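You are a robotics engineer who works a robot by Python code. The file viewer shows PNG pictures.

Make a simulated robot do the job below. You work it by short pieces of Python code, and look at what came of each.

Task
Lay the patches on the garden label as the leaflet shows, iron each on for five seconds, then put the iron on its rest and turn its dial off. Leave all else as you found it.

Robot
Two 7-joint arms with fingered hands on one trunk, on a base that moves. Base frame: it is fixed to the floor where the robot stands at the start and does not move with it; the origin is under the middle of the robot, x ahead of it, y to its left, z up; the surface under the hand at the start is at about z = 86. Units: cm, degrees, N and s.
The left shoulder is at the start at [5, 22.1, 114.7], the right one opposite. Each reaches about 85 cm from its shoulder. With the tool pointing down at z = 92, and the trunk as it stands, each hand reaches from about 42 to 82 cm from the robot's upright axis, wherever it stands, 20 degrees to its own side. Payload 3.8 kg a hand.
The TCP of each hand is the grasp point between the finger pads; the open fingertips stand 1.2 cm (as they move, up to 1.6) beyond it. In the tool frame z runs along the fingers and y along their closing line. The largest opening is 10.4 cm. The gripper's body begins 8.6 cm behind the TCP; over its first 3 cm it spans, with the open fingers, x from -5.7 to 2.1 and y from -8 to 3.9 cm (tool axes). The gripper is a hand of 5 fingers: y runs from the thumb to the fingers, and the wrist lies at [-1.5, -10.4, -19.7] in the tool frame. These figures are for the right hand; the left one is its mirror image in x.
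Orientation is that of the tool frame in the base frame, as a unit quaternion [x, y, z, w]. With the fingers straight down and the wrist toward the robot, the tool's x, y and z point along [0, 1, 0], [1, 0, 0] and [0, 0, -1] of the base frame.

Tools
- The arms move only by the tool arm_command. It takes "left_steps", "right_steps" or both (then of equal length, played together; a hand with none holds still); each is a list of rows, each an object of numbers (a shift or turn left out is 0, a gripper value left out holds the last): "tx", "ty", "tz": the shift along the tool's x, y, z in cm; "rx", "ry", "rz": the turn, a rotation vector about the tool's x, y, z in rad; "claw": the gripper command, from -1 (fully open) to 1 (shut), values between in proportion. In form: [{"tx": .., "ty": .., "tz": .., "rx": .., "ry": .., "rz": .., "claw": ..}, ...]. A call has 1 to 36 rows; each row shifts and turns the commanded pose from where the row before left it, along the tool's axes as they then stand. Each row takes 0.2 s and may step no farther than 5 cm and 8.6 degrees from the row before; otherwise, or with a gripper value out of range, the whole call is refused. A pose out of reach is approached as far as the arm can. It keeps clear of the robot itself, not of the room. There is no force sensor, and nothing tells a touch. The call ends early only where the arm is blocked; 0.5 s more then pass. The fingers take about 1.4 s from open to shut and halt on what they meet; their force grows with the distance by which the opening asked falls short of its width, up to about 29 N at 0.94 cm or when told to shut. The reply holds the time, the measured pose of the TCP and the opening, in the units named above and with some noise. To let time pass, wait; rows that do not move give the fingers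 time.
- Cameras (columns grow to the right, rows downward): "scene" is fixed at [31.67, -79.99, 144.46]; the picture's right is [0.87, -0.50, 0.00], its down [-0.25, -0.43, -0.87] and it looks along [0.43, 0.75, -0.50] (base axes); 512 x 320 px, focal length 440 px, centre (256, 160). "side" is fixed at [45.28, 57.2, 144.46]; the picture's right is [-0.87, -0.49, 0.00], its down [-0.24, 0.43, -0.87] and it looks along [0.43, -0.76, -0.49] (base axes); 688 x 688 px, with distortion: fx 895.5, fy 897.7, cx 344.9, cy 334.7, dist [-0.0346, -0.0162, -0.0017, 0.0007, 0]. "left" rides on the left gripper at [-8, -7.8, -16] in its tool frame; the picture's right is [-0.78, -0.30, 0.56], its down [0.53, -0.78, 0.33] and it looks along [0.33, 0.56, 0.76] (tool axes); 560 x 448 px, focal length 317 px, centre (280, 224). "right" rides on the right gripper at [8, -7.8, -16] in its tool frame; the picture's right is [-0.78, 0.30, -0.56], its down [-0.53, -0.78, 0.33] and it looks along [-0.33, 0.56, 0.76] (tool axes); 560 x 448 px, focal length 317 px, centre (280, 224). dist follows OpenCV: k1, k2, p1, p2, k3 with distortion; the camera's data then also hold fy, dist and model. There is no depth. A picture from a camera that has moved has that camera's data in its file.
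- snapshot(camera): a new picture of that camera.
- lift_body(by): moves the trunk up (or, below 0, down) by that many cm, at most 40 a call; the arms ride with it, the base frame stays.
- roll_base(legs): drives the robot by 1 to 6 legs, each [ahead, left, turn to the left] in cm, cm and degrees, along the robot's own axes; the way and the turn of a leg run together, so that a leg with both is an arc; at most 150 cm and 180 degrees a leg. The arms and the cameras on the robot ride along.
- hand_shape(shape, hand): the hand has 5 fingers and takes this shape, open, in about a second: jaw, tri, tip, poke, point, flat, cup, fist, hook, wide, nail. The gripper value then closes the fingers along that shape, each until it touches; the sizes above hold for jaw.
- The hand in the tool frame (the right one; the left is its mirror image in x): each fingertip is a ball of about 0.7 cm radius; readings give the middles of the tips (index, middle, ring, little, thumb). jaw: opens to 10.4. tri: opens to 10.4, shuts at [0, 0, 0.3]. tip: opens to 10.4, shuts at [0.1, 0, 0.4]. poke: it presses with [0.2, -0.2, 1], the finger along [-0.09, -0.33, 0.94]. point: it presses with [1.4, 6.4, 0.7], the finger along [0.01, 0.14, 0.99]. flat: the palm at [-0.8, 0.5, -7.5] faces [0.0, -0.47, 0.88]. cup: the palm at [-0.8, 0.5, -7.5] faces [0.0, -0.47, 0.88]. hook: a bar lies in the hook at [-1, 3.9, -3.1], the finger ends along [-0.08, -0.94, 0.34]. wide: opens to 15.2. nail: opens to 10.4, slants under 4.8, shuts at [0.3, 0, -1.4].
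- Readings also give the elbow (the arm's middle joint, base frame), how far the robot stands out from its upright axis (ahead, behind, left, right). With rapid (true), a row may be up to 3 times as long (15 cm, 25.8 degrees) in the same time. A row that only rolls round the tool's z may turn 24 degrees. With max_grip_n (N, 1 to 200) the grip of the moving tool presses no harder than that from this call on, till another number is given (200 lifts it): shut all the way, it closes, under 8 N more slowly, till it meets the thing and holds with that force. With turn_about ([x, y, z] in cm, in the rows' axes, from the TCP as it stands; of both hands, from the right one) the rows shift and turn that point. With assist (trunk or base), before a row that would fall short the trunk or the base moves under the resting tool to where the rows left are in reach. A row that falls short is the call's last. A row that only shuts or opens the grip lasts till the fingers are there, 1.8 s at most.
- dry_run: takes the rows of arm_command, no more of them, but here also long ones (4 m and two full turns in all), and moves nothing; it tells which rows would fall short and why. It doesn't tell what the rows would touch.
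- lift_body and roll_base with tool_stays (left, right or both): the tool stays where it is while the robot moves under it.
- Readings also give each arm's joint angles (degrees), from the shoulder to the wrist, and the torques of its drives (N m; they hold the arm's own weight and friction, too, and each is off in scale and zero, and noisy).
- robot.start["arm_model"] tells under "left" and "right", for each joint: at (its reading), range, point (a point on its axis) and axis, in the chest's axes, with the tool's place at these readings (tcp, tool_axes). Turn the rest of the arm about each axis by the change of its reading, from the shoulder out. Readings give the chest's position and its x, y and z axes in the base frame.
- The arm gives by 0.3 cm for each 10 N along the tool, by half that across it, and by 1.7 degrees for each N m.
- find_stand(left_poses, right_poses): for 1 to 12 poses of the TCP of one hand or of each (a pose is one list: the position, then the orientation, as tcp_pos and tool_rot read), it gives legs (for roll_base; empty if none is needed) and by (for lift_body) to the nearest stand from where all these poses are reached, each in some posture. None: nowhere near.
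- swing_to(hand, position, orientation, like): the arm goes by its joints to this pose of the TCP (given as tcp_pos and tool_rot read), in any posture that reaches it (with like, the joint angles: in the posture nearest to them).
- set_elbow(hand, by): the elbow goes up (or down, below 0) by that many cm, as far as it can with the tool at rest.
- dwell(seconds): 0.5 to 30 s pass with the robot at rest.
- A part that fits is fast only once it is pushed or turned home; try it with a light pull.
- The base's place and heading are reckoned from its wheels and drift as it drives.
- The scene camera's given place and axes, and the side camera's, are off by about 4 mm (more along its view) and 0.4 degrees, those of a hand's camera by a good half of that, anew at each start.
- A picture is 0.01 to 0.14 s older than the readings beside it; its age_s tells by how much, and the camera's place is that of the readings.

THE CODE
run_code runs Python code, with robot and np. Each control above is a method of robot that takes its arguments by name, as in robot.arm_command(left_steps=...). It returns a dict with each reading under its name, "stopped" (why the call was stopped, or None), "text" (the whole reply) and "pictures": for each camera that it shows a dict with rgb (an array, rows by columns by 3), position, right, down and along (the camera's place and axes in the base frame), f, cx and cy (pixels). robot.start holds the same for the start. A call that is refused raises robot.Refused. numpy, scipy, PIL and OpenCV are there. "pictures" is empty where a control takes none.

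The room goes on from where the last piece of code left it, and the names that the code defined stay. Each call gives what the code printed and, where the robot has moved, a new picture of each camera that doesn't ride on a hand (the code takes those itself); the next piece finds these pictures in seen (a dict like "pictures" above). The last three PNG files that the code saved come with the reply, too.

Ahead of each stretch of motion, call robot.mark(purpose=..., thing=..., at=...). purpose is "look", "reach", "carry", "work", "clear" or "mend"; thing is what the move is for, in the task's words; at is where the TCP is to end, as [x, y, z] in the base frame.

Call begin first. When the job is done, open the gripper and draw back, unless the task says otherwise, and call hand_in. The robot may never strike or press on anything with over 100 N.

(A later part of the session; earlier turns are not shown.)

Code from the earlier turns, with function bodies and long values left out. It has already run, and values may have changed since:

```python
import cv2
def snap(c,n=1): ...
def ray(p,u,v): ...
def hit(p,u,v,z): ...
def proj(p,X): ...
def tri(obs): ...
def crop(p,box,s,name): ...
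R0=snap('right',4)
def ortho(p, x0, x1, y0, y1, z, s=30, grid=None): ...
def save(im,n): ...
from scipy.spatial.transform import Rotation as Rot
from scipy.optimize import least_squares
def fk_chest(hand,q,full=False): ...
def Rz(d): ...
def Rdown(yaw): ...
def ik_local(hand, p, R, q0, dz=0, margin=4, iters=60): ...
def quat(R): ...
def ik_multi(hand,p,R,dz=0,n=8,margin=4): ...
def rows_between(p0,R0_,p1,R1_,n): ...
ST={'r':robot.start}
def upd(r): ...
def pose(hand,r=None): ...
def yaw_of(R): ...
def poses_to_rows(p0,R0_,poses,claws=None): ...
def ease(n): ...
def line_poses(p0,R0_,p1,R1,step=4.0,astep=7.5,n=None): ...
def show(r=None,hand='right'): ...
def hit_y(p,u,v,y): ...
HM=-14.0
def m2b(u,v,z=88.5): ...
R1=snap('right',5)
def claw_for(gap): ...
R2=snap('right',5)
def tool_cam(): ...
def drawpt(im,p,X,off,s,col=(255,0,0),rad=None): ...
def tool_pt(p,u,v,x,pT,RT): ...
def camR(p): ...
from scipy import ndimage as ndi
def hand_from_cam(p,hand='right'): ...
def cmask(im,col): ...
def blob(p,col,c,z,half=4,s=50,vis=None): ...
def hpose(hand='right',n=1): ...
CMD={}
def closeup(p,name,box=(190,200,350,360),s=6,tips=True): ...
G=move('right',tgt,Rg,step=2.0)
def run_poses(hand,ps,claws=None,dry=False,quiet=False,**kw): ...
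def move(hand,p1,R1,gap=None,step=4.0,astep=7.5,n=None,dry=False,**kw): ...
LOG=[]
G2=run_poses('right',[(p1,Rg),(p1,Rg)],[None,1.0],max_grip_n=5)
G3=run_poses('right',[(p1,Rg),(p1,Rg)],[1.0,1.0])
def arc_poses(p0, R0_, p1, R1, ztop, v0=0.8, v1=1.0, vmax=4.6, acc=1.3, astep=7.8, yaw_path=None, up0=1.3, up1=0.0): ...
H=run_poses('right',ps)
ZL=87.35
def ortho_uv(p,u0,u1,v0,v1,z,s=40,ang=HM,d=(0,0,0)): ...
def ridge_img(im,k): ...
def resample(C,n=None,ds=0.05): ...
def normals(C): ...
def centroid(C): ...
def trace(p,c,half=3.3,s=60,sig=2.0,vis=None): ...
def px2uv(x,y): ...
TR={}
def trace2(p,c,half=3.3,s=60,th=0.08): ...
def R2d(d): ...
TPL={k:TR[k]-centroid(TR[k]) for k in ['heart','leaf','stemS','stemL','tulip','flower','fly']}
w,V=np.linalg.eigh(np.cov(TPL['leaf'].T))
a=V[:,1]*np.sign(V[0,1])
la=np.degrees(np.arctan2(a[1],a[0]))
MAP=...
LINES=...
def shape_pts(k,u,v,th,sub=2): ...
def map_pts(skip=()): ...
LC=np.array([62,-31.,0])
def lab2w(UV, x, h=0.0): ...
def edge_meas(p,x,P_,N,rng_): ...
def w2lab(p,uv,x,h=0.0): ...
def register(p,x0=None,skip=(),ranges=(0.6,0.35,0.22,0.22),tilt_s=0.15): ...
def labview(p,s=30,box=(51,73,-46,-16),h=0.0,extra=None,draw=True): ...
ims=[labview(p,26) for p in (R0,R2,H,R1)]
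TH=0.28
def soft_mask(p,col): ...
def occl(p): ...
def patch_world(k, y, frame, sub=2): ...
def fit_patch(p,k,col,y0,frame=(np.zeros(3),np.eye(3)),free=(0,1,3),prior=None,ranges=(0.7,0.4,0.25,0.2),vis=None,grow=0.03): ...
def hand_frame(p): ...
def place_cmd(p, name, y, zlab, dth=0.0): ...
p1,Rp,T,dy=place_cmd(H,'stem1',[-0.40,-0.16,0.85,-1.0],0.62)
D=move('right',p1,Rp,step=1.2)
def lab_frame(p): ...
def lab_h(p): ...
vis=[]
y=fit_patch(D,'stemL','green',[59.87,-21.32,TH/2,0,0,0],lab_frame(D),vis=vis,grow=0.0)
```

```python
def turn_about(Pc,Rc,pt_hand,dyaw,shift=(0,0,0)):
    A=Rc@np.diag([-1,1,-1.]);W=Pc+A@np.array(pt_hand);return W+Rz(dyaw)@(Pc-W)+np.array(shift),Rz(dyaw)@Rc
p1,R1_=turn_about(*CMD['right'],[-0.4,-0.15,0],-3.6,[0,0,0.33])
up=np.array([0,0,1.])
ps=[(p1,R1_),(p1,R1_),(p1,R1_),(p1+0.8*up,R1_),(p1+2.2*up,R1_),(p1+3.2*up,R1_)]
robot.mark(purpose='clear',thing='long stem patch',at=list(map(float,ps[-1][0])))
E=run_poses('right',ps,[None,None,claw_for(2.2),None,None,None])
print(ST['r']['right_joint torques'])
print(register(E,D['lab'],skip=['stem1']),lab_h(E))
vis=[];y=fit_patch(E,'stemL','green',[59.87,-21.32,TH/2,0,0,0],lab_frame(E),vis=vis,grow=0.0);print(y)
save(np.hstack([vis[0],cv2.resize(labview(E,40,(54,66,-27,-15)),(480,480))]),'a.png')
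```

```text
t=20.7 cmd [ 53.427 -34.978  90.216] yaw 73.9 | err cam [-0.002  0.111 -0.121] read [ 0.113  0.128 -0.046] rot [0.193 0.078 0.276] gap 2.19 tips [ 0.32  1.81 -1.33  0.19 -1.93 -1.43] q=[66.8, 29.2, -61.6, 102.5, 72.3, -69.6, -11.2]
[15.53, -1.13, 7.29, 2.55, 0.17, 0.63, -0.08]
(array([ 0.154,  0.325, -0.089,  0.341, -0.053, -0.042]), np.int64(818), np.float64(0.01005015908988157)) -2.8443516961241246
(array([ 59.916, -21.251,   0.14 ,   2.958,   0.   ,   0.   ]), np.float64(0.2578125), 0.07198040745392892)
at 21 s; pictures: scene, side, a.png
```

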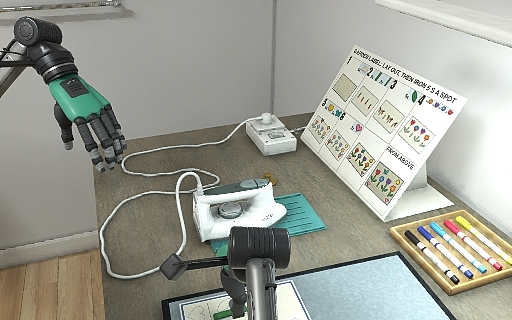

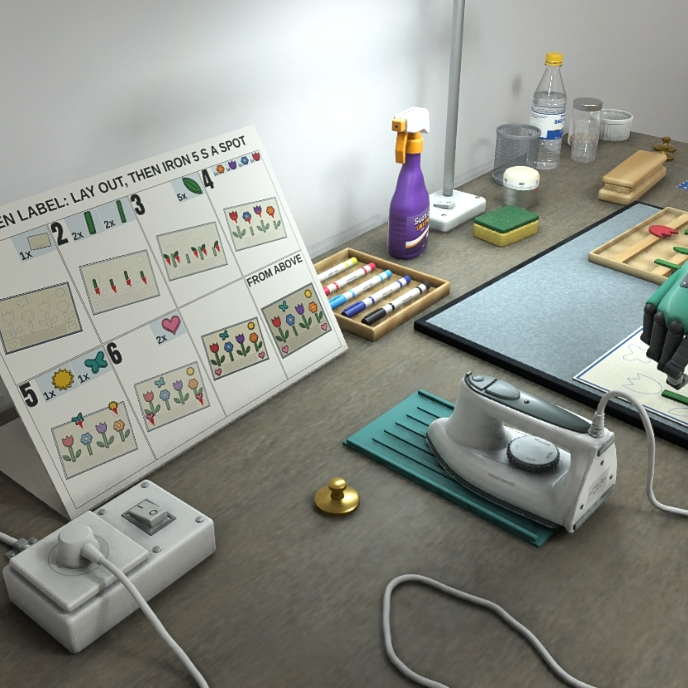

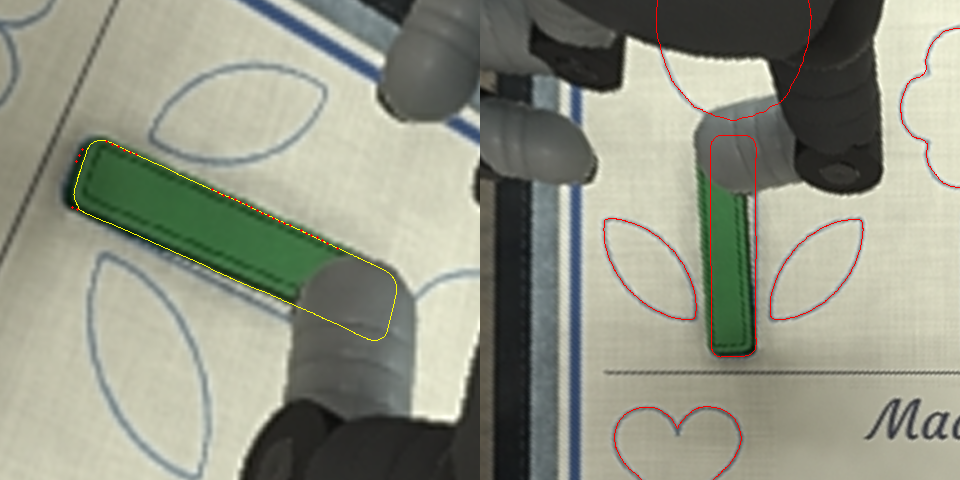

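```python
TRAY={'stemL_b':['stemL','green',53.55,-82.1,-17],'stemS_a':['stemS','green',42.9,-69.7,-14],'stemS_b':['stemS','green',62.9,-68.7,-11],
'leaf_a':['leaf','green',41.6,-75.2,-14],'leaf_b':['leaf','green',50.4,-65.7,-13],'leaf_c':['leaf','green',55.3,-72.8,-13],'leaf_d':['leaf','green',61.8,-74.8,-11],'leaf_e':['leaf','green',62.1,-84.8,67],
'red':['tulip','red',66.4,-80.7,160],'purple':['tulip','purple',47.7,-76.8,-13],'blue':['flower','blue',54,-78.45,-10],'orange':['flower','orange',44.2,-64.0,-14],
'sun':['sun','yellow',49.05,-71.25,-14],'fly':['fly','teal',58.7,-85.7,-35],'heart_a':['heart','pink',56.8,-67.2,-14],'heart_b':['heart','pink',60.1,-80.0,-14]}
ZT=88.65
vis=[]
for nm,(k,col,x_,y_,a_) in TRAY.items():
    p=R2 if nm in('orange','leaf_a') else R1
    y,fr,res=fit_patch(p,k,col,[x_,y_,ZT if nm!='leaf_e' else 87.7,a_,0,0],vis=vis,grow=0.0);print(nm,y[:4],round(fr,2),round(res,2));TRAY[nm][2:]=[y[0],y[1],y[3]]
save(cv2.resize(np.vstack([np.hstack(vis[i:i+4]) for i in range(0,16,4)]),(1400,1400),interpolation=cv2.INTER_AREA),'a.png')
```

```text
stemL_b [ 53.437 -81.991  88.65  -19.986] 1.0 0.32
stemS_a [ 42.964 -69.733  88.65  -14.4  ] 1.0 0.33
stemS_b [ 62.756 -68.747  88.65  -14.576] 1.0 0.36
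leaf_a [ 41.49  -75.134  88.65  -14.179] 1.0 0.55
leaf_b [ 50.499 -65.693  88.65  -13.654] 1.0 0.32
leaf_c [ 55.246 -72.777  88.65  -13.706] 1.0 0.36
leaf_d [ 61.674 -74.79   88.65  -11.012] 1.0 0.42
leaf_e [ 62.427 -85.127  87.7    61.825] 1.0 0.41
red [ 66.231 -80.748  88.65  145.561] 0.93 0.4
purple [ 47.717 -76.814  88.65  -13.782] 1.0 0.32
blue [ 53.889 -78.359  88.65  -14.535] 0.32 0.38
orange [ 44.172 -64.185  88.65  -14.1  ] 0.96 0.28
sun [ 49.075 -71.27   88.65  -13.502] 1.0 0.86
fly [ 58.674 -85.517  88.65  -30.497] 0.46 0.3
heart_a [ 56.636 -67.218  88.65  -10.066] 0.96 0.95
heart_b [ 60.049 -79.837  88.65   -3.35 ] 0.61 0.5
at 21 s; pictures: a.png
```

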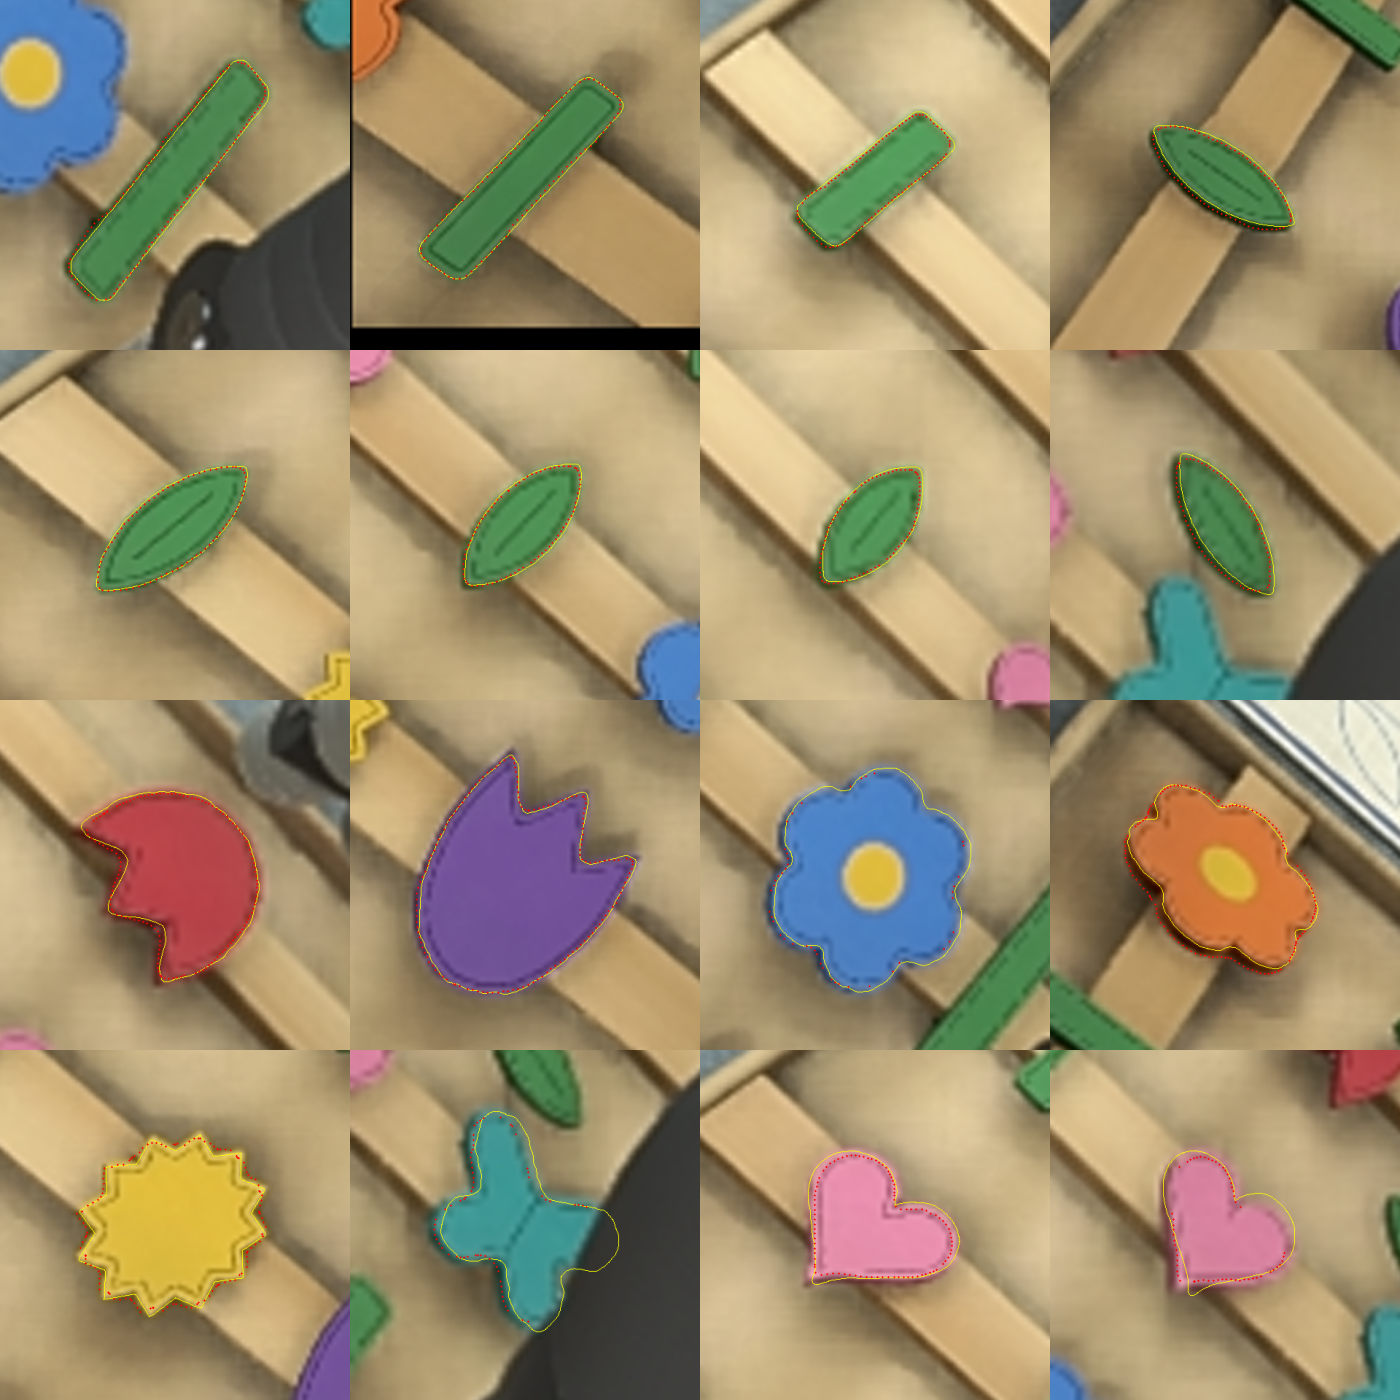

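```python
def chroma(c):
    c=np.asarray(c,np.float32)+6;return c/c.sum(-1,keepdims=True)
def fit_patch(p,k,col,y0,frame=(np.zeros(3),np.eye(3)),free=(0,1,3),prior=None,ranges=(0.7,0.4,0.3,0.3),vis=None,grow=0.0):
    y=np.array(y0,float);oc=occl(p).astype(np.float32);free=list(free);cam=np.array(p['position'])
    img=p['rgb'].astype(np.float32)
    def samp(uv): return np.stack([ndi.map_coordinates(img[...,c],[uv[...,1],uv[...,0]],order=1) for c in range(3)],-1)
    X,N,up=patch_world(k,y,frame);uv=proj(p,X);mk=np.zeros(img.shape[:2],np.uint8);cv2.fillPoly(mk,[np.round(uv).astype(np.int32)],1)
    sel=ndi.binary_erosion(cmask(p['rgb'],col))&(mk>0)
    if sel.sum()<10: return y,0.0,9.0
    cin=np.median(chroma(img[sel]),0)
    f_=img;mx=f_.max(-1);mn=f_.min(-1);oc=((f_[...,0]-f_[...,2]<0.07*f_[...,0]+1)&(mx-mn<0.13*mx+3)&(mn<215)).astype(np.float32)
    for rg in ranges:
        X,N,up=patch_world(k,y,frame);side=np.where(((cam-X)*N).sum(1)>0,-0.2,0.5)*TH
        X=X+side[:,None]*up+grow*N;o=np.linspace(-rg,rg+0.1,41)
        uv=proj(p,X[:,None]+N[:,None]*o[None,:,None]);ch=chroma(samp(uv));dist=np.linalg.norm(ch-cin,axis=-1)
        dout=np.maximum(dist[:,-6:].mean(1),0.6*np.percentile(dist[:,-6:].mean(1),75));val=1-dist/dout[:,None]
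        cr=(val[:,:-1]>=0.5)&(val[:,1:]<0.5);cost=np.where(cr,np.abs(o[:-1])[None],9);j=cost.argmin(1);g=cost.min(1)<9;i=np.arange(len(j))
        d=o[j]+(o[1]-o[0])*(val[i,j]-0.5)/np.maximum(val[i,j]-val[i,j+1],1e-6);d=np.where(g,d,0)
        occs=[]
        for e in (0.12,0.22,0.32):
            uo=proj(p,X+N*(d+e)[:,None]);occs.append(ndi.map_coordinates(oc,[uo[:,1],uo[:,0]],order=1,cval=1))
        g&=np.mean(occs,0)<0.55
        obs=proj(p,X+N*d[:,None]);T=np.cross(up,N);t2=proj(p,X+T*0.05)-proj(p,X);t2/=np.linalg.norm(t2,axis=1)[:,None];nn=np.c_[t2[:,1],-t2[:,0]]
        def f(z):
            yy=y.copy();yy[free]=z;X2,N2,u2=patch_world(k,yy,frame);r=((proj(p,X2+side[:,None]*u2+grow*N2)-obs)*nn).sum(1)[g]
            return np.r_[r,[(yy[a]-m)/sg for a,(m,sg) in (prior or {}).items()],(z-y[free])*0.01]
        s=least_squares(f,y[free],loss='soft_l1',f_scale=0.5);y[free]=s.x
    if vis is not None:
        X,N,up=patch_world(k,y,frame,1);uv=proj(p,X+0.5*TH*up);c=np.round(uv.mean(0)).astype(int);hw=int(3.8*p['f']/((X.mean(0)-cam)@p['along']));sc=240/hw
        Mx=np.array([[sc,0,240-c[0]*sc],[0,sc,240-c[1]*sc]]);im=cv2.warpAffine(p['rgb'],Mx,(480,480),flags=cv2.INTER_CUBIC)
        cv2.polylines(im,[np.round((uv*sc+Mx[:,2])*16).astype(np.int32)],True,(255,255,0),1,shift=4)
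        for q_ in obs[g]: cv2.circle(im,tuple(np.round(q_*sc+Mx[:,2]).astype(int)),1,(255,0,0),-1)
        vis.append(im)
    return y,round(g.sum()/len(g),2),round(float(np.median(np.abs(s.fun[:g.sum()]))),2) if g.any() else 9
for nm in ['blue','sun','fly','heart_a','heart_b','red','stemL_b']:
    k,col,x_,y_,a_=TRAY[nm]
    if nm=='heart_b': a_=-14
    y,fr,res=fit_patch(R1,k,col,[x_,y_,ZT,a_,0,0]);print(nm,y[:4],fr,res);TRAY[nm][2:]=[y[0],y[1],y[3]]
FLIP=np.diag([-1,1,-1.]);PIN=np.array([-0.38,-0.05,0]);ZPICK=87.84;ZMID=88.73
def grip_pose(c,ang,g,z):
    # g: grip point in the patch frame (x,y) and the hand's x direction in the patch frame (deg)
    R=Rdown(ang+g[2]+90);W=np.r_[np.array(c[:2])+R2d(ang)@np.array(g[:2]),z];return W-R@FLIP@PIN,R
def to_pick(nm,g,gap,hover=2.3,ztop=93.0,thing=None,zpick=ZPICK,zmid=ZMID,yaw_path=None,pre=None,preclaw=None,dry=False):
    k,col,x_,y_,a_=TRAY[nm];P1,R1=grip_pose((x_,y_),a_,g,zpick+hover)
    st=pre[-1] if pre else CMD['right']
    ps=arc_poses(*st,P1,R1,ztop,v0=1.2,v1=1.2,up0=1.6 if st[0][2]<89 else 0.0,yaw_path=yaw_path)
    cl=[None]*2+[claw_for(gap)]*(len(ps)-2)
    if pre: ps=pre+ps;cl=preclaw+cl
    if dry: return run_poses('right',ps,cl,dry=True)
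    robot.mark(purpose='reach',thing=thing or nm,at=[float(P1[0]),float(P1[1]),zpick])
    p=run_poses('right',ps,cl);return p,look_pick(p,nm,zmid)
def look_pick(p,nm,zmid=ZMID,name='a.png'):
    k,col,x_,y_,a_=TRAY[nm];Pc,Rc=p['cmd'];Ac=Rc@FLIP;t=Ac.T@(np.array([x_,y_,zmid])-Pc);vis=[]
    y,fr,res=fit_patch(p,k,col,[*t,a_-(yaw_of(Rc)-90),0,0],hand_frame(p),vis=vis)
    W=Pc+Ac@y[:3];ang=y[3]+yaw_of(Rc)-90;print(nm,'in hand',y[:4],fr,res,'-> world',W,round(ang,1),'moved',W[:2]-[x_,y_])
    save(np.hstack([vis[0],cv2.resize(p['rgb'],(600,480),interpolation=cv2.INTER_CUBIC)]),name);return W,ang
g=(0.45,-0.12,0)
print(to_pick('stemL_b',g,1.7,dry=True))
Hp,(W,ang)=to_pick('stemL_b',g,1.7,thing='long stem patch')
```

```text
blue [ 53.853 -78.33   88.65  -13.945] 1.0 0.21
sun [ 49.07  -71.254  88.65  -14.157] 1.0 0.82
fly [ 58.656 -85.41   88.65  -28.975] 0.82 0.16
heart_a [ 56.64  -67.209  88.65  -14.427] 1.0 0.18
heart_b [ 59.972 -79.857  88.65  -14.846] 1.0 0.18
red [ 66.222 -80.748  88.65  145.575] 1.0 0.17
stemL_b [ 53.431 -81.981  88.65  -20.05 ] 1.0 0.3
every row is in reach
right fingertips at the last pose, as now bent (base frame): [[54.7, -80.5, 91.4], [55.0, -83.0, 94.7], [56.4, -83.8, 95.6], [57.4, -84.3, 96.2], [53.5, -84.0, 91.5]]
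t=24.0 cmd [ 54.187 -82.332  90.14 ] yaw 70.0 | err cam [ 0.098  0.078 -0.423] read [ 0.153  0.022 -0.26 ] rot [0.005 0.074 0.191] gap 1.65 tips [ 0.36  1.53 -1.34  0.23 -1.59 -1.48] q=[51.1, 76.1, -41.2, 78.5, 115.2, -79.8, -75.2]
stemL_b in hand [-0.768  0.219 -1.41  -0.629] 0.82 0.3 -> world [ 53.54  -81.863  88.73 ] -20.7 moved [0.109 0.119]
at 24 s; pictures: scene, side, a.png
```

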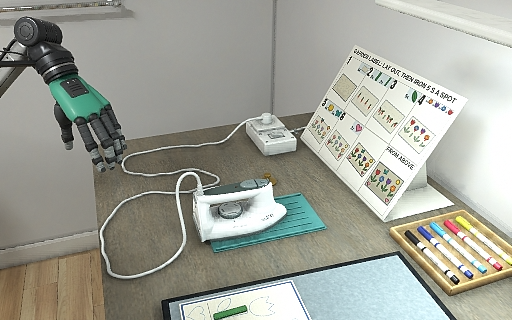

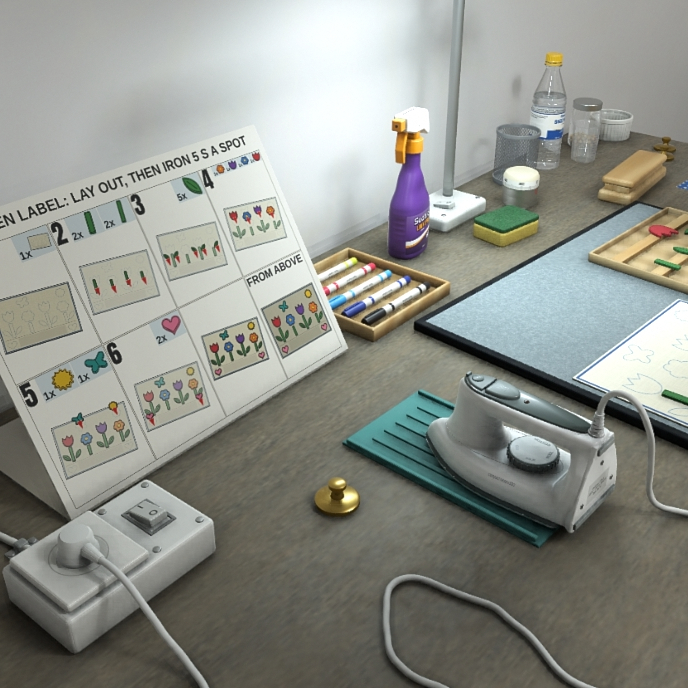

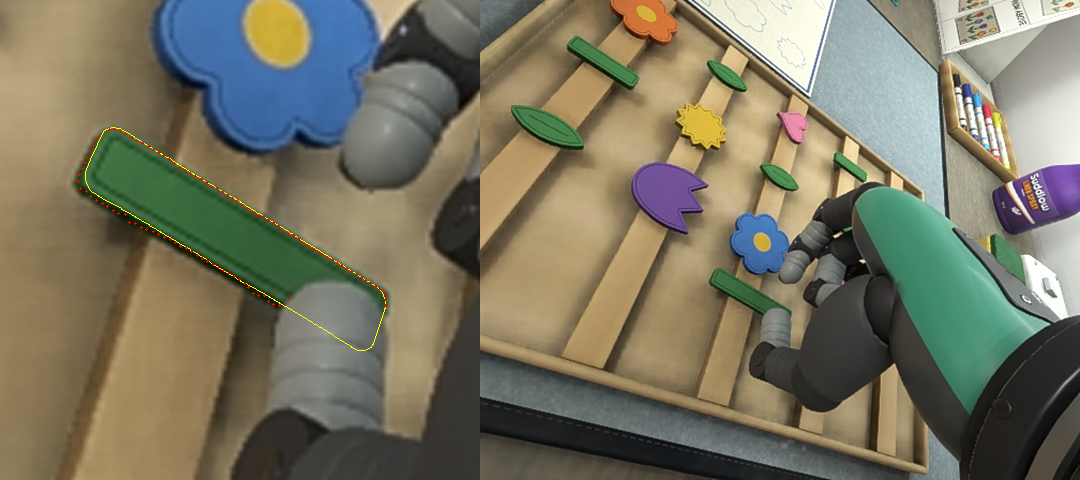

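```python
GONE=set(['stemL_a'])
TRAY0={k:list(v) for k,v in TRAY.items()}
def tray_reg(p,skip=(),verbose=False,maxd=19):
    cam=np.array(p['position']);A=[];B=[];Wt=[]
    for nm,(k,col,x_,y_,a_) in TRAY0.items():
        if nm in GONE or nm in skip or nm in('leaf_e','leaf_a','orange'): continue
        uv=proj(p,[x_,y_,ZT])
        if not(25<uv[0]<535 and 22<uv[1]<425): continue
        y,fr,res=fit_patch(p,k,col,[x_,y_,ZT,a_,0,0],ranges=(0.6,0.35,0.3))
        if fr<0.7 or res>0.9 or np.linalg.norm(y[:2]-[x_,y_])>1.0: continue
        A.append([x_,y_]);B.append(y[:2]);Wt.append((20/np.linalg.norm(cam-[x_,y_,ZT]))**2)
        if verbose: print('   ',nm,y[:2]-[x_,y_],fr,res)
    A,B,Wt=np.array(A),np.array(B),np.array(Wt)
    if len(A)<3: return None
    D=np.c_[B,np.full(len(B),ZT)]-cam
    def f(x):
        d=D@Rot.from_rotvec(np.radians(x[3:6])).as_matrix().T;c=cam+x[:3];Q=c+d*((ZT-c[2])/d[:,2])[:,None]
        return np.r_[((Q[:,:2]-A)*Wt[:,None]).ravel()/0.03,x[3:5]/0.15,x[5]/0.4,x[:3]/0.5]
    s=least_squares(f,np.zeros(6),loss='soft_l1');x=s.x
    h=ZT-(p['hand'][0][2]+x[2]);return x,len(A),h
for nm,p in [('G',G),('G2',G2),('G3',G3),('Hp',Hp)]:
    print(nm,p['hand'][0],tray_reg(p,verbose=nm in('G','Hp')))
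R2['hand']=hand_from_cam(R2);print('R2',R2['hand'][0],tray_reg(R2))
```

```text
stemS_b [-0.622 -0.149] 0.98 0.72
    leaf_b [-0.409 -0.234] 1.0 0.74
    purple [-0.264 -0.035] 0.75 0.42
    sun [-0.283 -0.103] 0.98 0.8
    heart_a [-0.357 -0.116] 0.98 0.63
G [ 46.757 -83.479  87.853] (array([ 0.049, -0.137,  0.241,  0.012, -0.025, -0.172]), 5, np.float64(0.5558347033511666))
G2 [ 47.022 -83.22   87.835] (array([-0.086, -0.073,  0.229, -0.034, -0.046, -0.043]), 6, np.float64(0.5861228848856399))
G3 [ 46.893 -83.265  87.795] (array([ 0.017, -0.063,  0.251,  0.021, -0.025, -0.192]), 5, np.float64(0.6040959501762444))
    stemL_b [0.059 0.069] 0.81 0.36
    stemS_a [ 0.147 -0.02 ] 1.0 0.86
    stemS_b [-0.167 -0.05 ] 1.0 0.78
    leaf_b [-0.023 -0.097] 1.0 0.8
    leaf_c [-0.07   0.003] 1.0 0.59
    purple [0.085 0.05 ] 1.0 0.24
    blue [0.009 0.048] 0.87 0.37
    sun [ 0.058 -0.09 ] 1.0 0.35
    heart_a [-0.041 -0.023] 0.98 0.51
Hp [ 54.284 -82.254  89.717] (array([-0.175, -0.129,  0.172,  0.02 , -0.082, -0.154]), 9, np.float64(-1.239297804108972))
R2 [ 46.576 -83.004  94.891] (array([ 0.02 , -0.33 ,  0.277,  0.003, -0.087,  0.066]), 5, np.float64(-6.518456835834755))
at 24 s; pictures: none, as the robot has not moved
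```

```python
p=hpose('right',3);p['cmd']=CMD['right'];print(p['hand'][0],tray_reg(p))
for nm,q_,h in [('G3',G3,0.59),('D',D,0.38),('H',H,0.59)]:
    print(nm,fit_patch(q_,'stemL','green',[-0.3,0,h,0,0,0],hand_frame(q_),free=(0,1,3,5) if nm=='H' else (0,1,3)))
print([ (round(q_['cmd'][0][2],2),np.round(q_['hand'][0]-q_['cmd'][0],2),np.round(q_['read'][0]-q_['cmd'][0],2)) for h_,q_ in LOG])
print(ST['r']['chest position'],ST['r']['chest axes'],ST['r']['trunk travel left (down, up)'])
```

```text
[ 54.284 -82.254  89.717] (array([-0.175, -0.13 ,  0.172,  0.02 , -0.083, -0.153]), 9, np.float64(-1.2395058195799322))
G3 (array([-0.403,  0.093,  0.59 , -0.963,  0.   ,  0.   ]), np.float64(0.84), 0.79)
D (array([-0.301,  0.033,  0.38 ,  3.16 ,  0.   ,  0.   ]), np.float64(0.57), 0.13)
H (array([-0.552, -0.264,  0.59 , 10.714,  0.   ,  1.929]), np.float64(0.52), 0.46)
[(np.float64(87.67), array([0.23, 0.16, 0.16]), array([0.23, 0.17, 0.28])), (np.float64(87.86), array([ 0.11,  0.11, -0.06]), array([0.04, 0.26, 0.11])), (np.float64(88.9), array([0.31, 0.1 , 0.07]), array([ 0.24,  0.  , -0.08])), (np.float64(86.69), array([0.05, 0.08, 0.23]), array([0.05, 0.02, 0.22])), (np.float64(90.22), array([-0.  ,  0.11, -0.12]), array([ 0.11,  0.13, -0.05])), (np.float64(90.14), array([ 0.1 ,  0.08, -0.42]), array([ 0.15,  0.02, -0.26]))]
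[7.72, -38.6, 115.37] [[0.9901, 0.0022, -0.14], [-0.0023, 1.0, -0.0001], [0.14, 0.0004, 0.9901]] [-22.5, 23.1]
at 24 s; pictures: none, as the robot has not moved
```

```python
PIN=np.array([-0.27,0.04,0]);HCON=0.58
def look_pick(p,nm,zmid=None,name='a.png',dh=0.0):
    k,col,x_,y_,a_=TRAY[nm];Pc,Rc=p['cmd'];Ac=Rc@FLIP;t=Ac.T@(np.array([x_,y_,ZT])-Pc);vis=[]
    tr=tray_reg(p,skip=[nm]);hz=88.42-(p['hand'][0][2]+p['read'][0][2])/2
    h=hz if tr is None else (0.75*tr[2]+0.25*hz if tr[1]>=5 else 0.5*tr[2]+0.5*hz)
    y,fr,res=fit_patch(p,k,col,[t[0],t[1],h+dh,a_-(yaw_of(Rc)-90),0,0],hand_frame(p),vis=vis)
    W=Pc+Ac@y[:3];ang=y[3]+yaw_of(Rc)-90;print(nm,'h reg',None if tr is None else (round(tr[2],2),tr[1]),'h pose',round(hz,2),'in hand',y[:4],fr,res,'-> world',W,round(ang,1),'moved',W[:2]-[x_,y_])
    if name: save(np.hstack([vis[0],cv2.resize(p['rgb'],(600,480),interpolation=cv2.INTER_CUBIC)]),name)
    return W,ang
def do_pick(nm,W,ang,g,press=0.05,gripn=5,name='b.png',hcon=None):
    hcon=HCON if hcon is None else hcon
    P1,R1=grip_pose(W,ang,g,W[2]-hcon-press);P0,R0_=CMD['right']
    mid=P1+[0,0,min(0.9,(P0[2]-P1[2])*0.5)]
    ps=[(mid,R1),(P1+[0,0,0.2],R1),(P1,R1),(P1,R1),(P1,R1)]
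    p=run_poses('right',ps,[None,None,None,None,1.0],max_grip_n=gripn);print('torques',ST['r']['right_joint torques'])
    k,col=TRAY[nm][:2];vis=[];t=PIN[:2]-R2d(-g[2])@np.array(g[:2])
    y,fr,res=fit_patch(p,k,col,[t[0],t[1],hcon,-g[2],0,0],hand_frame(p),vis=vis);tr=tray_reg(p,skip=[nm])
    print('held',y[:4],fr,res,'h',None if tr is None else round(tr[2],2))
    save(np.hstack([vis[0],closeup(p,None,s=3,tips=False)]),name);return p,y
W,ang=look_pick(Hp,'stemL_b',name=None)
Gp,yh=do_pick('stemL_b',W,ang,g)
```

```text
stemL_b h reg (np.float64(-1.29), 8) h pose -1.38 in hand [-0.795  0.172 -1.316 -0.708] 0.82 0.3 -> world [ 53.499 -81.897  88.824] -20.8 moved [0.068 0.084]
t=26.2 cmd [ 54.115 -82.302  88.194] yaw 69.2 | err cam [ 0.098  0.195 -0.131] read [-0.115 -0.038 -0.174] rot [ 0.106  0.082 -0.001] gap 0.7 tips [ 0.4   0.91 -1.44  0.28 -1.29 -1.51] q=[48.9, 76.2, -41.6, 78.5, 115.7, -77.3, -76.0]
torques [9.51, 8.77, 6.62, 1.44, 0.32, -0.21, -0.03]
held [-0.899 -0.152  0.58  -0.05 ] 0.87 0.55 h 0.37
at 26 s; pictures: scene, side, b.png
```

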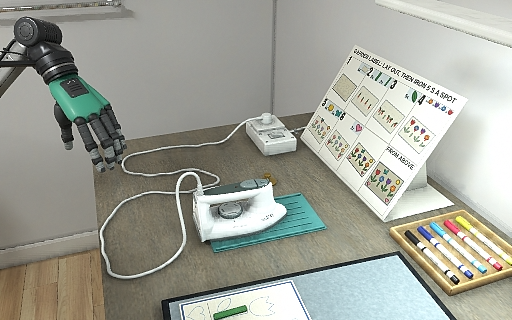

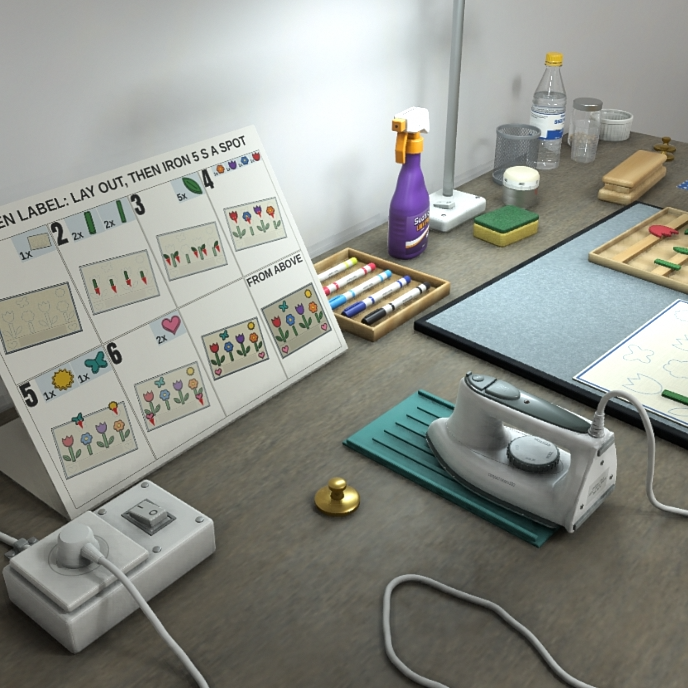

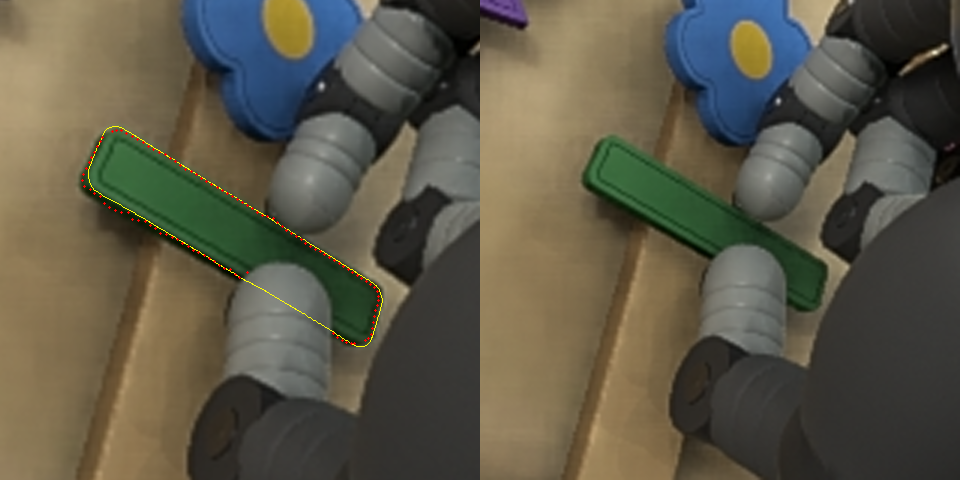

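```python
HCON=0.38;PIN=np.array([-0.29,0.0,0]);HLAB=0.27
LABX=np.array([0.12,0.3,0,0.3,0,0]);ZLABC=87.35
PLACED={'stem1':None}
def nominal_place(name,y,z,dth=0.0):
    k,u,v,th=MAP[name];W=lab2w([[u,v]],LABX)[0];R=Rdown(HM+LABX[3]+th+dth-y[3]+90);W[2]=z
    return W-R@FLIP@np.array([y[0],y[1],0]),R
def carry(nm,name,y,dth=0.0,hover=1.7,ztop=92.5,thing=None,yaw_path=None,dry=False,free=(0,1,3)):
    P1,R1=nominal_place(name,y,ZLABC-HLAB+hover,dth)
    ps=arc_poses(*CMD['right'],P1,R1,ztop,yaw_path=yaw_path)
    if dry: return run_poses('right',ps,dry=True)
    robot.mark(purpose='carry',thing=thing or name,at=[float(P1[0]),float(P1[1]),ZLABC-HLAB])
    p=run_poses('right',ps);GONE.add(nm)
    return p,look_place(p,name,nm,y)
def look_place(p,name,nm,y):
    k,col=TRAY[nm][:2];x0=LABX.copy();x0[:3]+=Rz(-HM)@(p['hand'][0]-p['cmd'][0])
    print('reg',register(p,x0,skip=list(PLACED)),'label h',round(lab_h(p),2))
    vis=[];y1,fr,res=fit_patch(p,k,col,y,hand_frame(p),vis=vis);print('flat fit',y1[:4],fr,res)
    y2,fr,res=fit_patch(p,k,col,y,hand_frame(p),free=(0,1,2,3,4,5),prior={0:(y[0],0.15),1:(y[1],0.1),2:(y[2],0.1),3:(y[3],4),4:(0,4),5:(0,20)},vis=vis);print('tilt fit',y2,fr,res)
    save(np.hstack(vis+[cv2.resize(p['rgb'],(600,480),interpolation=cv2.INTER_CUBIC)]),'a.png');return y1,y2
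yh=fit_patch(Gp,'stemL','green',[-0.8,0,HCON,0,0,0],hand_frame(Gp))[0];print(yh)
Hc,(y1,y2)=carry('stemL_b','stem3',yh,thing='long stem patch')
```

```text
[-0.816 -0.046  0.38   0.022  0.     0.   ]
t=29.3 cmd [ 50.871 -47.376  88.78 ] yaw 76.3 | err cam [ 0.068 -0.086 -0.111] read [ 0.079 -0.004 -0.06 ] rot [0.119 0.195 0.09 ] gap 0.58 tips [ 0.4   0.91 -1.44  0.28 -1.29 -1.51] q=[57.5, 51.5, -54.1, 113.8, 84.2, -67.3, -25.3]
reg (array([ 0.336,  0.204, -0.133,  0.266, -0.224, -0.143]), np.int64(1395), np.float64(0.013359469324296214)) label h -1.44
flat fit [-0.803 -0.151  0.38   1.74 ] 0.72 0.36
tilt fit [-0.783 -0.106  0.296  0.681 -4.613 -2.617] 0.73 0.25
at 29 s; pictures: scene, side, a.png
```

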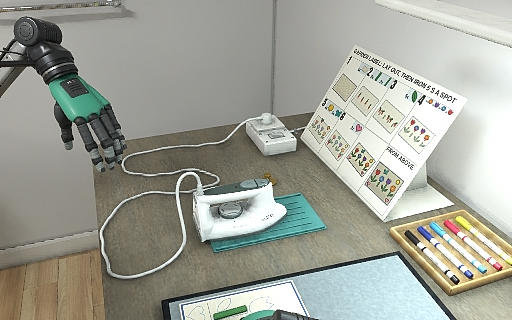

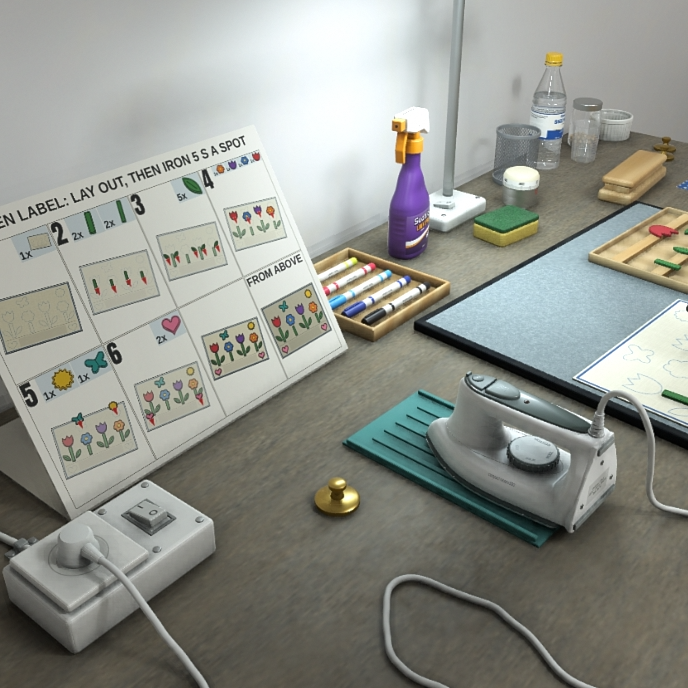

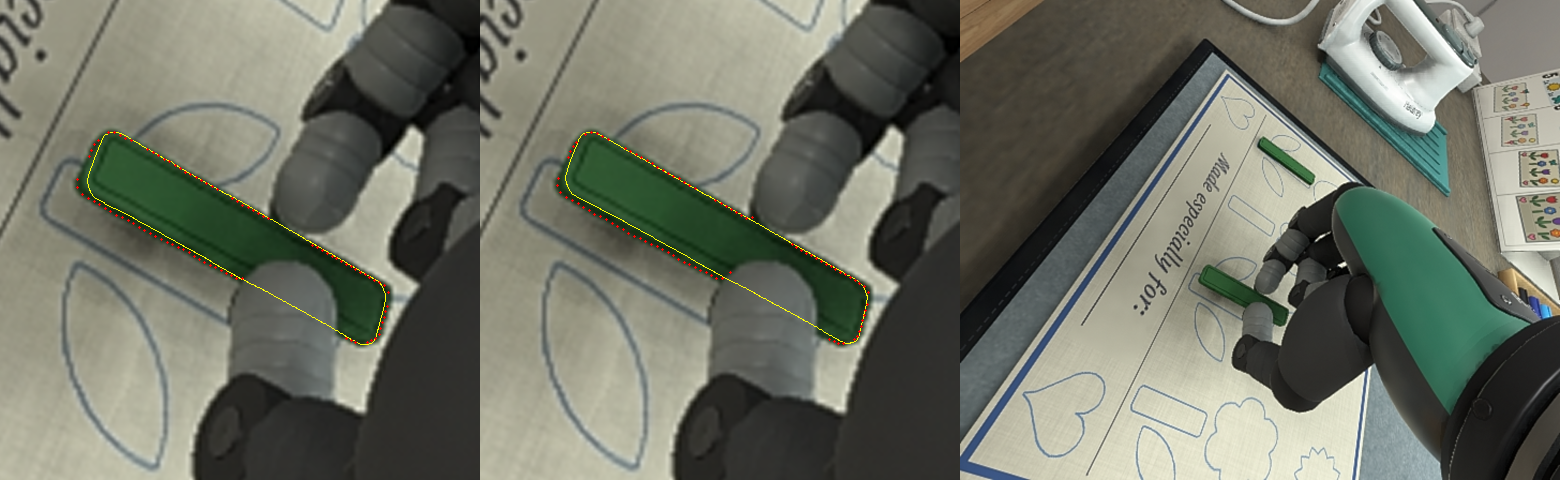

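```python
def refine_map(views,names=None):
    data={}
    for p in views:
        register(p,p['lab'],skip=p.get('skip',[]),ranges=(0.22,))
        ids,Pg,Ng,res,wt=p['labres']
        for nm in set(ids): data.setdefault(nm,[]).append((Pg[ids==nm],Ng[ids==nm],res[ids==nm],wt[ids==nm]))
    for nm,d in data.items():
        Pg,Ng,res,wt=[np.concatenate(z) for z in zip(*d)]
        if len(res)<40: continue
        if nm in MAP:
            c=np.array(MAP[nm][1:3]);r=Pg-c;J=np.c_[Ng,np.radians(1)*(Ng[:,1]*r[:,0]-Ng[:,0]*r[:,1])]
            x=least_squares(lambda x:np.r_[(J@x-res)*wt,x*[0.3,0.3,0.03]],np.zeros(3),loss='soft_l1',f_scale=0.02).x
            for i in range(3): MAP[nm][1+i]+=float(x[i])
        else:
            l=np.array(LINES[nm],float);a,b=l[:2],l[2:];t=((Pg-a)@(b-a))/((b-a)@(b-a));J=np.c_[1-t,t]
            x=least_squares(lambda x:np.r_[(J@x-res)*wt,x*0.5],np.zeros(2),loss='soft_l1',f_scale=0.02).x
            LINES[nm]=list(np.r_[a+Ng[0]*x[0],b+Ng[0]*x[1]])
for p in (H,E,Hc): p['skip']=['stem1']
Hc['skip']=['stem1','stem3']
for it in range(3): refine_map([R0,H,E,Hc,R2,R1])
for k_,v_ in MAP.items(): print(k_,np.round(v_[1:],2))
print(register(Hc,Hc['lab'],skip=Hc['skip']),lab_h(Hc))
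def place_rows(p,name,y,opengap,dth=0.0,clear=0.02):
    hl=min(y[2]-TH/2,HLAB)-clear
    P1,R1,T,dy=place_cmd(p,name,y,hl,dth);P0=p['cmd'][0]
    print('place',name,P1,'dyaw',round(dy,1),'shift',P1-P0)
    mid=P1+[0,0,(P0[2]-P1[2])*0.45]
    PLACED[name]=None
    return [(mid,R1),(P1+[0,0,0.15],R1),(P1,R1),(P1,R1),(P1,R1)],[None,None,None,None,claw_for(opengap)]
def place_and_next(p,name,y,opengap,nm,g,gap,thing,dth=0.0,clear=0.02,hover=2.3,yaw_path=None,zpick=88.1,dh=0.0):
    ps,cl=place_rows(p,name,y,opengap,dth,clear)
    run_poses('right',ps[:-1],cl[:-1],quiet=True);q_=LOG[-1][1]
    return q_,ps[-1],cl[-1]
yh=0.5*(y1+y2);yh[4:]=0
ps,cl=place_rows(Hc,'stem3',yh,2.1)
Dp=run_poses('right',ps,cl)
def check(p,names,x0=None,show=True,fname='b.png'):
    x0=LABX.copy();x0[:3]+=Rz(-HM)@(p['hand'][0]-p['cmd'][0])
    r=register(p,x0,skip=list(PLACED));print('reg',r,'label h',round(lab_h(p),2));ex=[]
    for nm in names:
        k,u,v,th=MAP[nm];col=COL[nm];y,fr,res=fit_patch(p,k,col,[u,v,TH/2,th,0,0],lab_frame(p))
        print(f'  {nm}: du {y[0]-u:.2f} dv {y[1]-v:.2f} dth {y[3]-th:.1f} seen {fr} res {res}');PLACED[nm]=y;ex.append(shape_pts(k,y[0],y[1],y[3],1)[0])
    if show: save(labview(p,32,h=TH,extra=ex),fname)
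COL={k_:'green' for k_ in MAP};COL.update(red='red',blue='blue',purple='purple',orange='orange',fly='teal',sun='yellow',heart1='pink',heart2='pink')
check(Dp,['stem1','stem3'])
```

```text
stem1 [ 59.85 -21.33  -0.  ]
stem2 [ 58.97 -27.66  -0.43]
stem3 [ 59.86 -34.01  -0.32]
stem4 [ 58.97 -40.34  -0.4 ]
leaf1 [ 59.26 -19.25  41.82]
leaf2 [ 59.27 -23.4  -41.66]
leaf3 [ 59.27 -31.92  41.87]
leaf4 [ 59.27 -36.08 -41.65]
leaf5 [ 59.28 -42.43 -41.93]
red [ 64.97 -21.33   0.07]
blue [ 63.32 -27.66  -0.02]
purple [ 64.97 -34.    -0.28]
orange [ 63.33 -40.35  -0.06]
fly [ 68.8  -27.24   0.14]
sun [ 68.77 -40.75   0.07]
heart1 [ 54.71 -19.93  -0.3 ]
heart2 [ 54.71 -41.74  -0.28]
(array([ 0.335,  0.208, -0.135,  0.285, -0.242, -0.077]), np.int64(1344), np.float64(0.005235805319545414)) -1.4435582866415984
place stem3 [ 50.975 -47.374  87.155] dyaw -1.6 shift [ 0.104  0.002 -1.625]
t=31.6 cmd [ 50.975 -47.374  87.155] yaw 74.7 | err cam [ 0.077  0.126 -0.207] read [ 0.035  0.124 -0.055] rot [0.204 0.182 0.171] gap 2.01 tips [ 0.28  1.87 -1.33  0.33 -1.83 -1.53] q=[55.9, 51.3, -55.0, 113.4, 81.8, -65.2, -24.4]
reg (array([ 0.336,  0.257, -0.199,  0.247, -0.178, -0.044]), np.int64(1279), np.float64(0.004854669868700213)) label h 0.21
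  stem1: du 0.04 dv 0.15 dth 3.5 seen 0.48 res 0.06
  stem3: du -0.02 dv 0.22 dth -0.5 seen 0.53 res 0.11
at 32 s; pictures: scene, side, b.png
```

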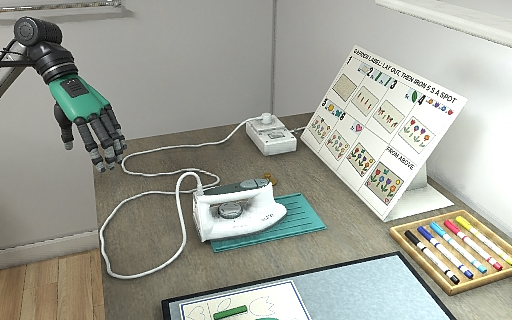

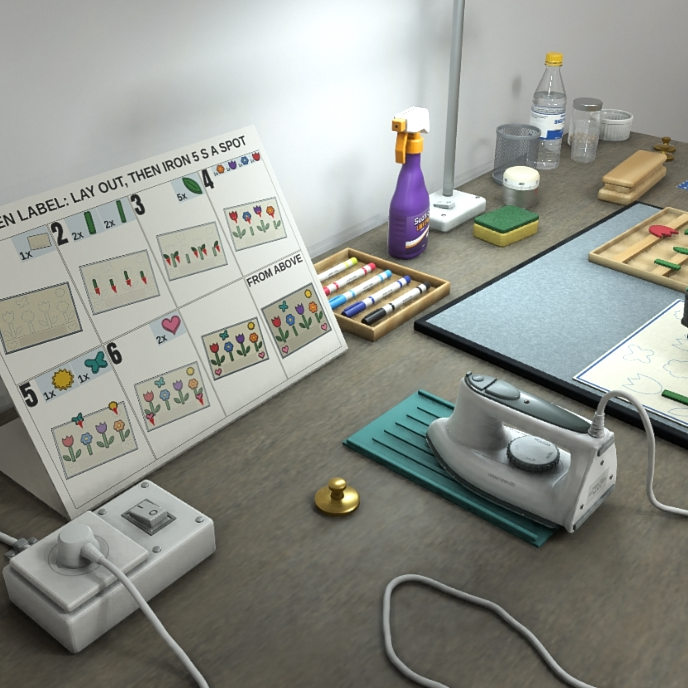

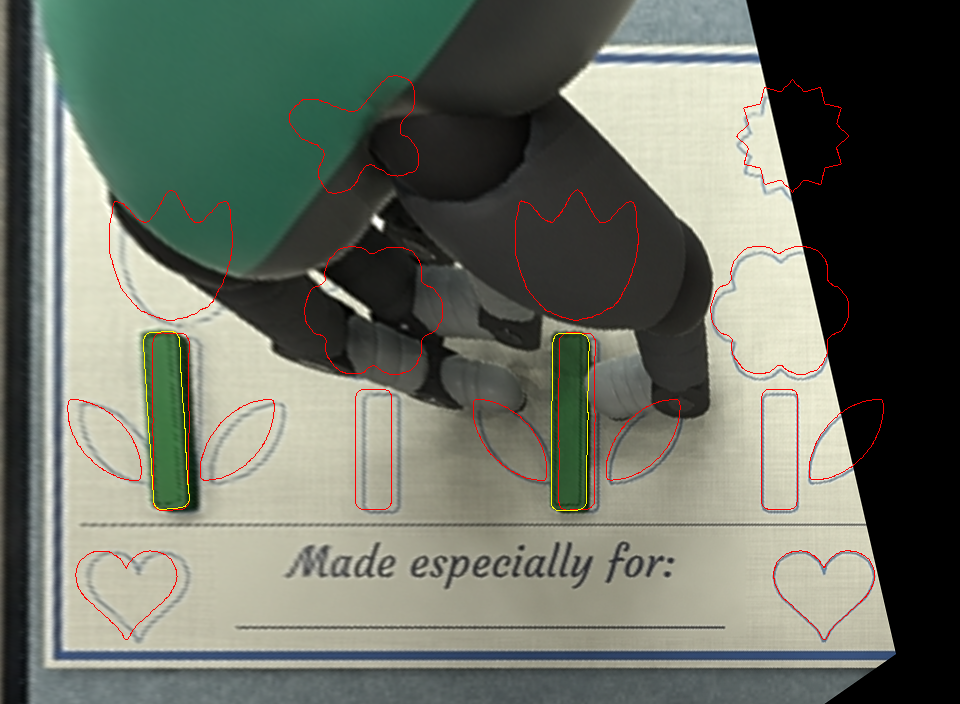

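```python
def in_hand_of(p,yl):
    O,A=hand_frame(p);L,B=lab_frame(p);return A.T@(L+B@np.array(yl[:3])-O)
print('target in hand at release',in_hand_of(Dp,[*MAP['stem3'][1:3],TH/2]),'patch now',in_hand_of(Dp,PLACED['stem3']),'held',yh)
def to_pick(nm,g,gap,hover=2.3,ztop=92.5,thing=None,zpick=88.1,yaw_path=None,dry=False,dh=0.0,late=2):
    k,col,x_,y_,a_=TRAY[nm];P1,R1=grip_pose((x_,y_),a_,g,zpick+hover+dh)
    st=CMD['right']
    ps=arc_poses(*st,P1,R1,ztop,v0=1.0,v1=1.2,up0=1.5,yaw_path=yaw_path)
    cl=[None]*late+[claw_for(gap)]*(len(ps)-late)
    if abs(gap-ST['r']['right_finger_gap'])<0.3: cl=[None]*len(ps)
    if dry: return run_poses('right',ps,cl,dry=True)
    robot.mark(purpose='reach',thing=thing or nm,at=[float(P1[0]),float(P1[1]),zpick+dh])
    p=run_poses('right',ps,cl);return p,look_pick(p,nm,dh=dh)
g=(0,0,0)
print(to_pick('stemS_a',g,2.1,dry=True))
Hp,(W,ang)=to_pick('stemS_a',g,2.1,thing='short stem patch')
check(Hp,['stem1','stem3'])
```

```text
target in hand at release [-0.755 -0.281  0.348] patch now [-0.778 -0.062  0.347] held [-0.793 -0.129  0.338  1.21   0.     0.   ]
every row is in reach
right fingertips at the last pose, as now bent (base frame): [[43.5, -68.0, 91.6], [44.1, -70.4, 95.1], [45.6, -71.0, 95.9], [46.7, -71.5, 96.5], [42.6, -71.5, 91.8]]
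t=34.0 cmd [ 43.245 -69.805  90.4  ] yaw 75.6 | err cam [ 0.171 -0.179 -0.067] read [ 0.245 -0.225  0.18 ] rot [-0.153 -0.163  0.196] gap 2.01 tips [ 0.28  1.87 -1.33  0.33 -1.83 -1.53] q=[47.0, 99.0, -51.2, 118.8, 125.3, -57.3, -67.5]
stemS_a h reg None h pose -2.04 in hand [-0.653  0.373 -2.036 -0.628] 0.89 0.53 -> world [ 42.705 -69.282  88.364] -15.0 moved [-0.259  0.451]
reg (array([ 0.278,  0.029, -0.352,  0.54 ,  0.643,  0.487]), np.int64(1241), np.float64(0.033918787874650025)) label h -3.6
  stem1: du 0.07 dv -0.39 dth -5.4 seen 0.52 res 0.41
  stem3: du -0.02 dv 0.04 dth -0.3 seen 0.51 res 0.06
at 34 s; pictures: scene, side, a.png, b.png
```

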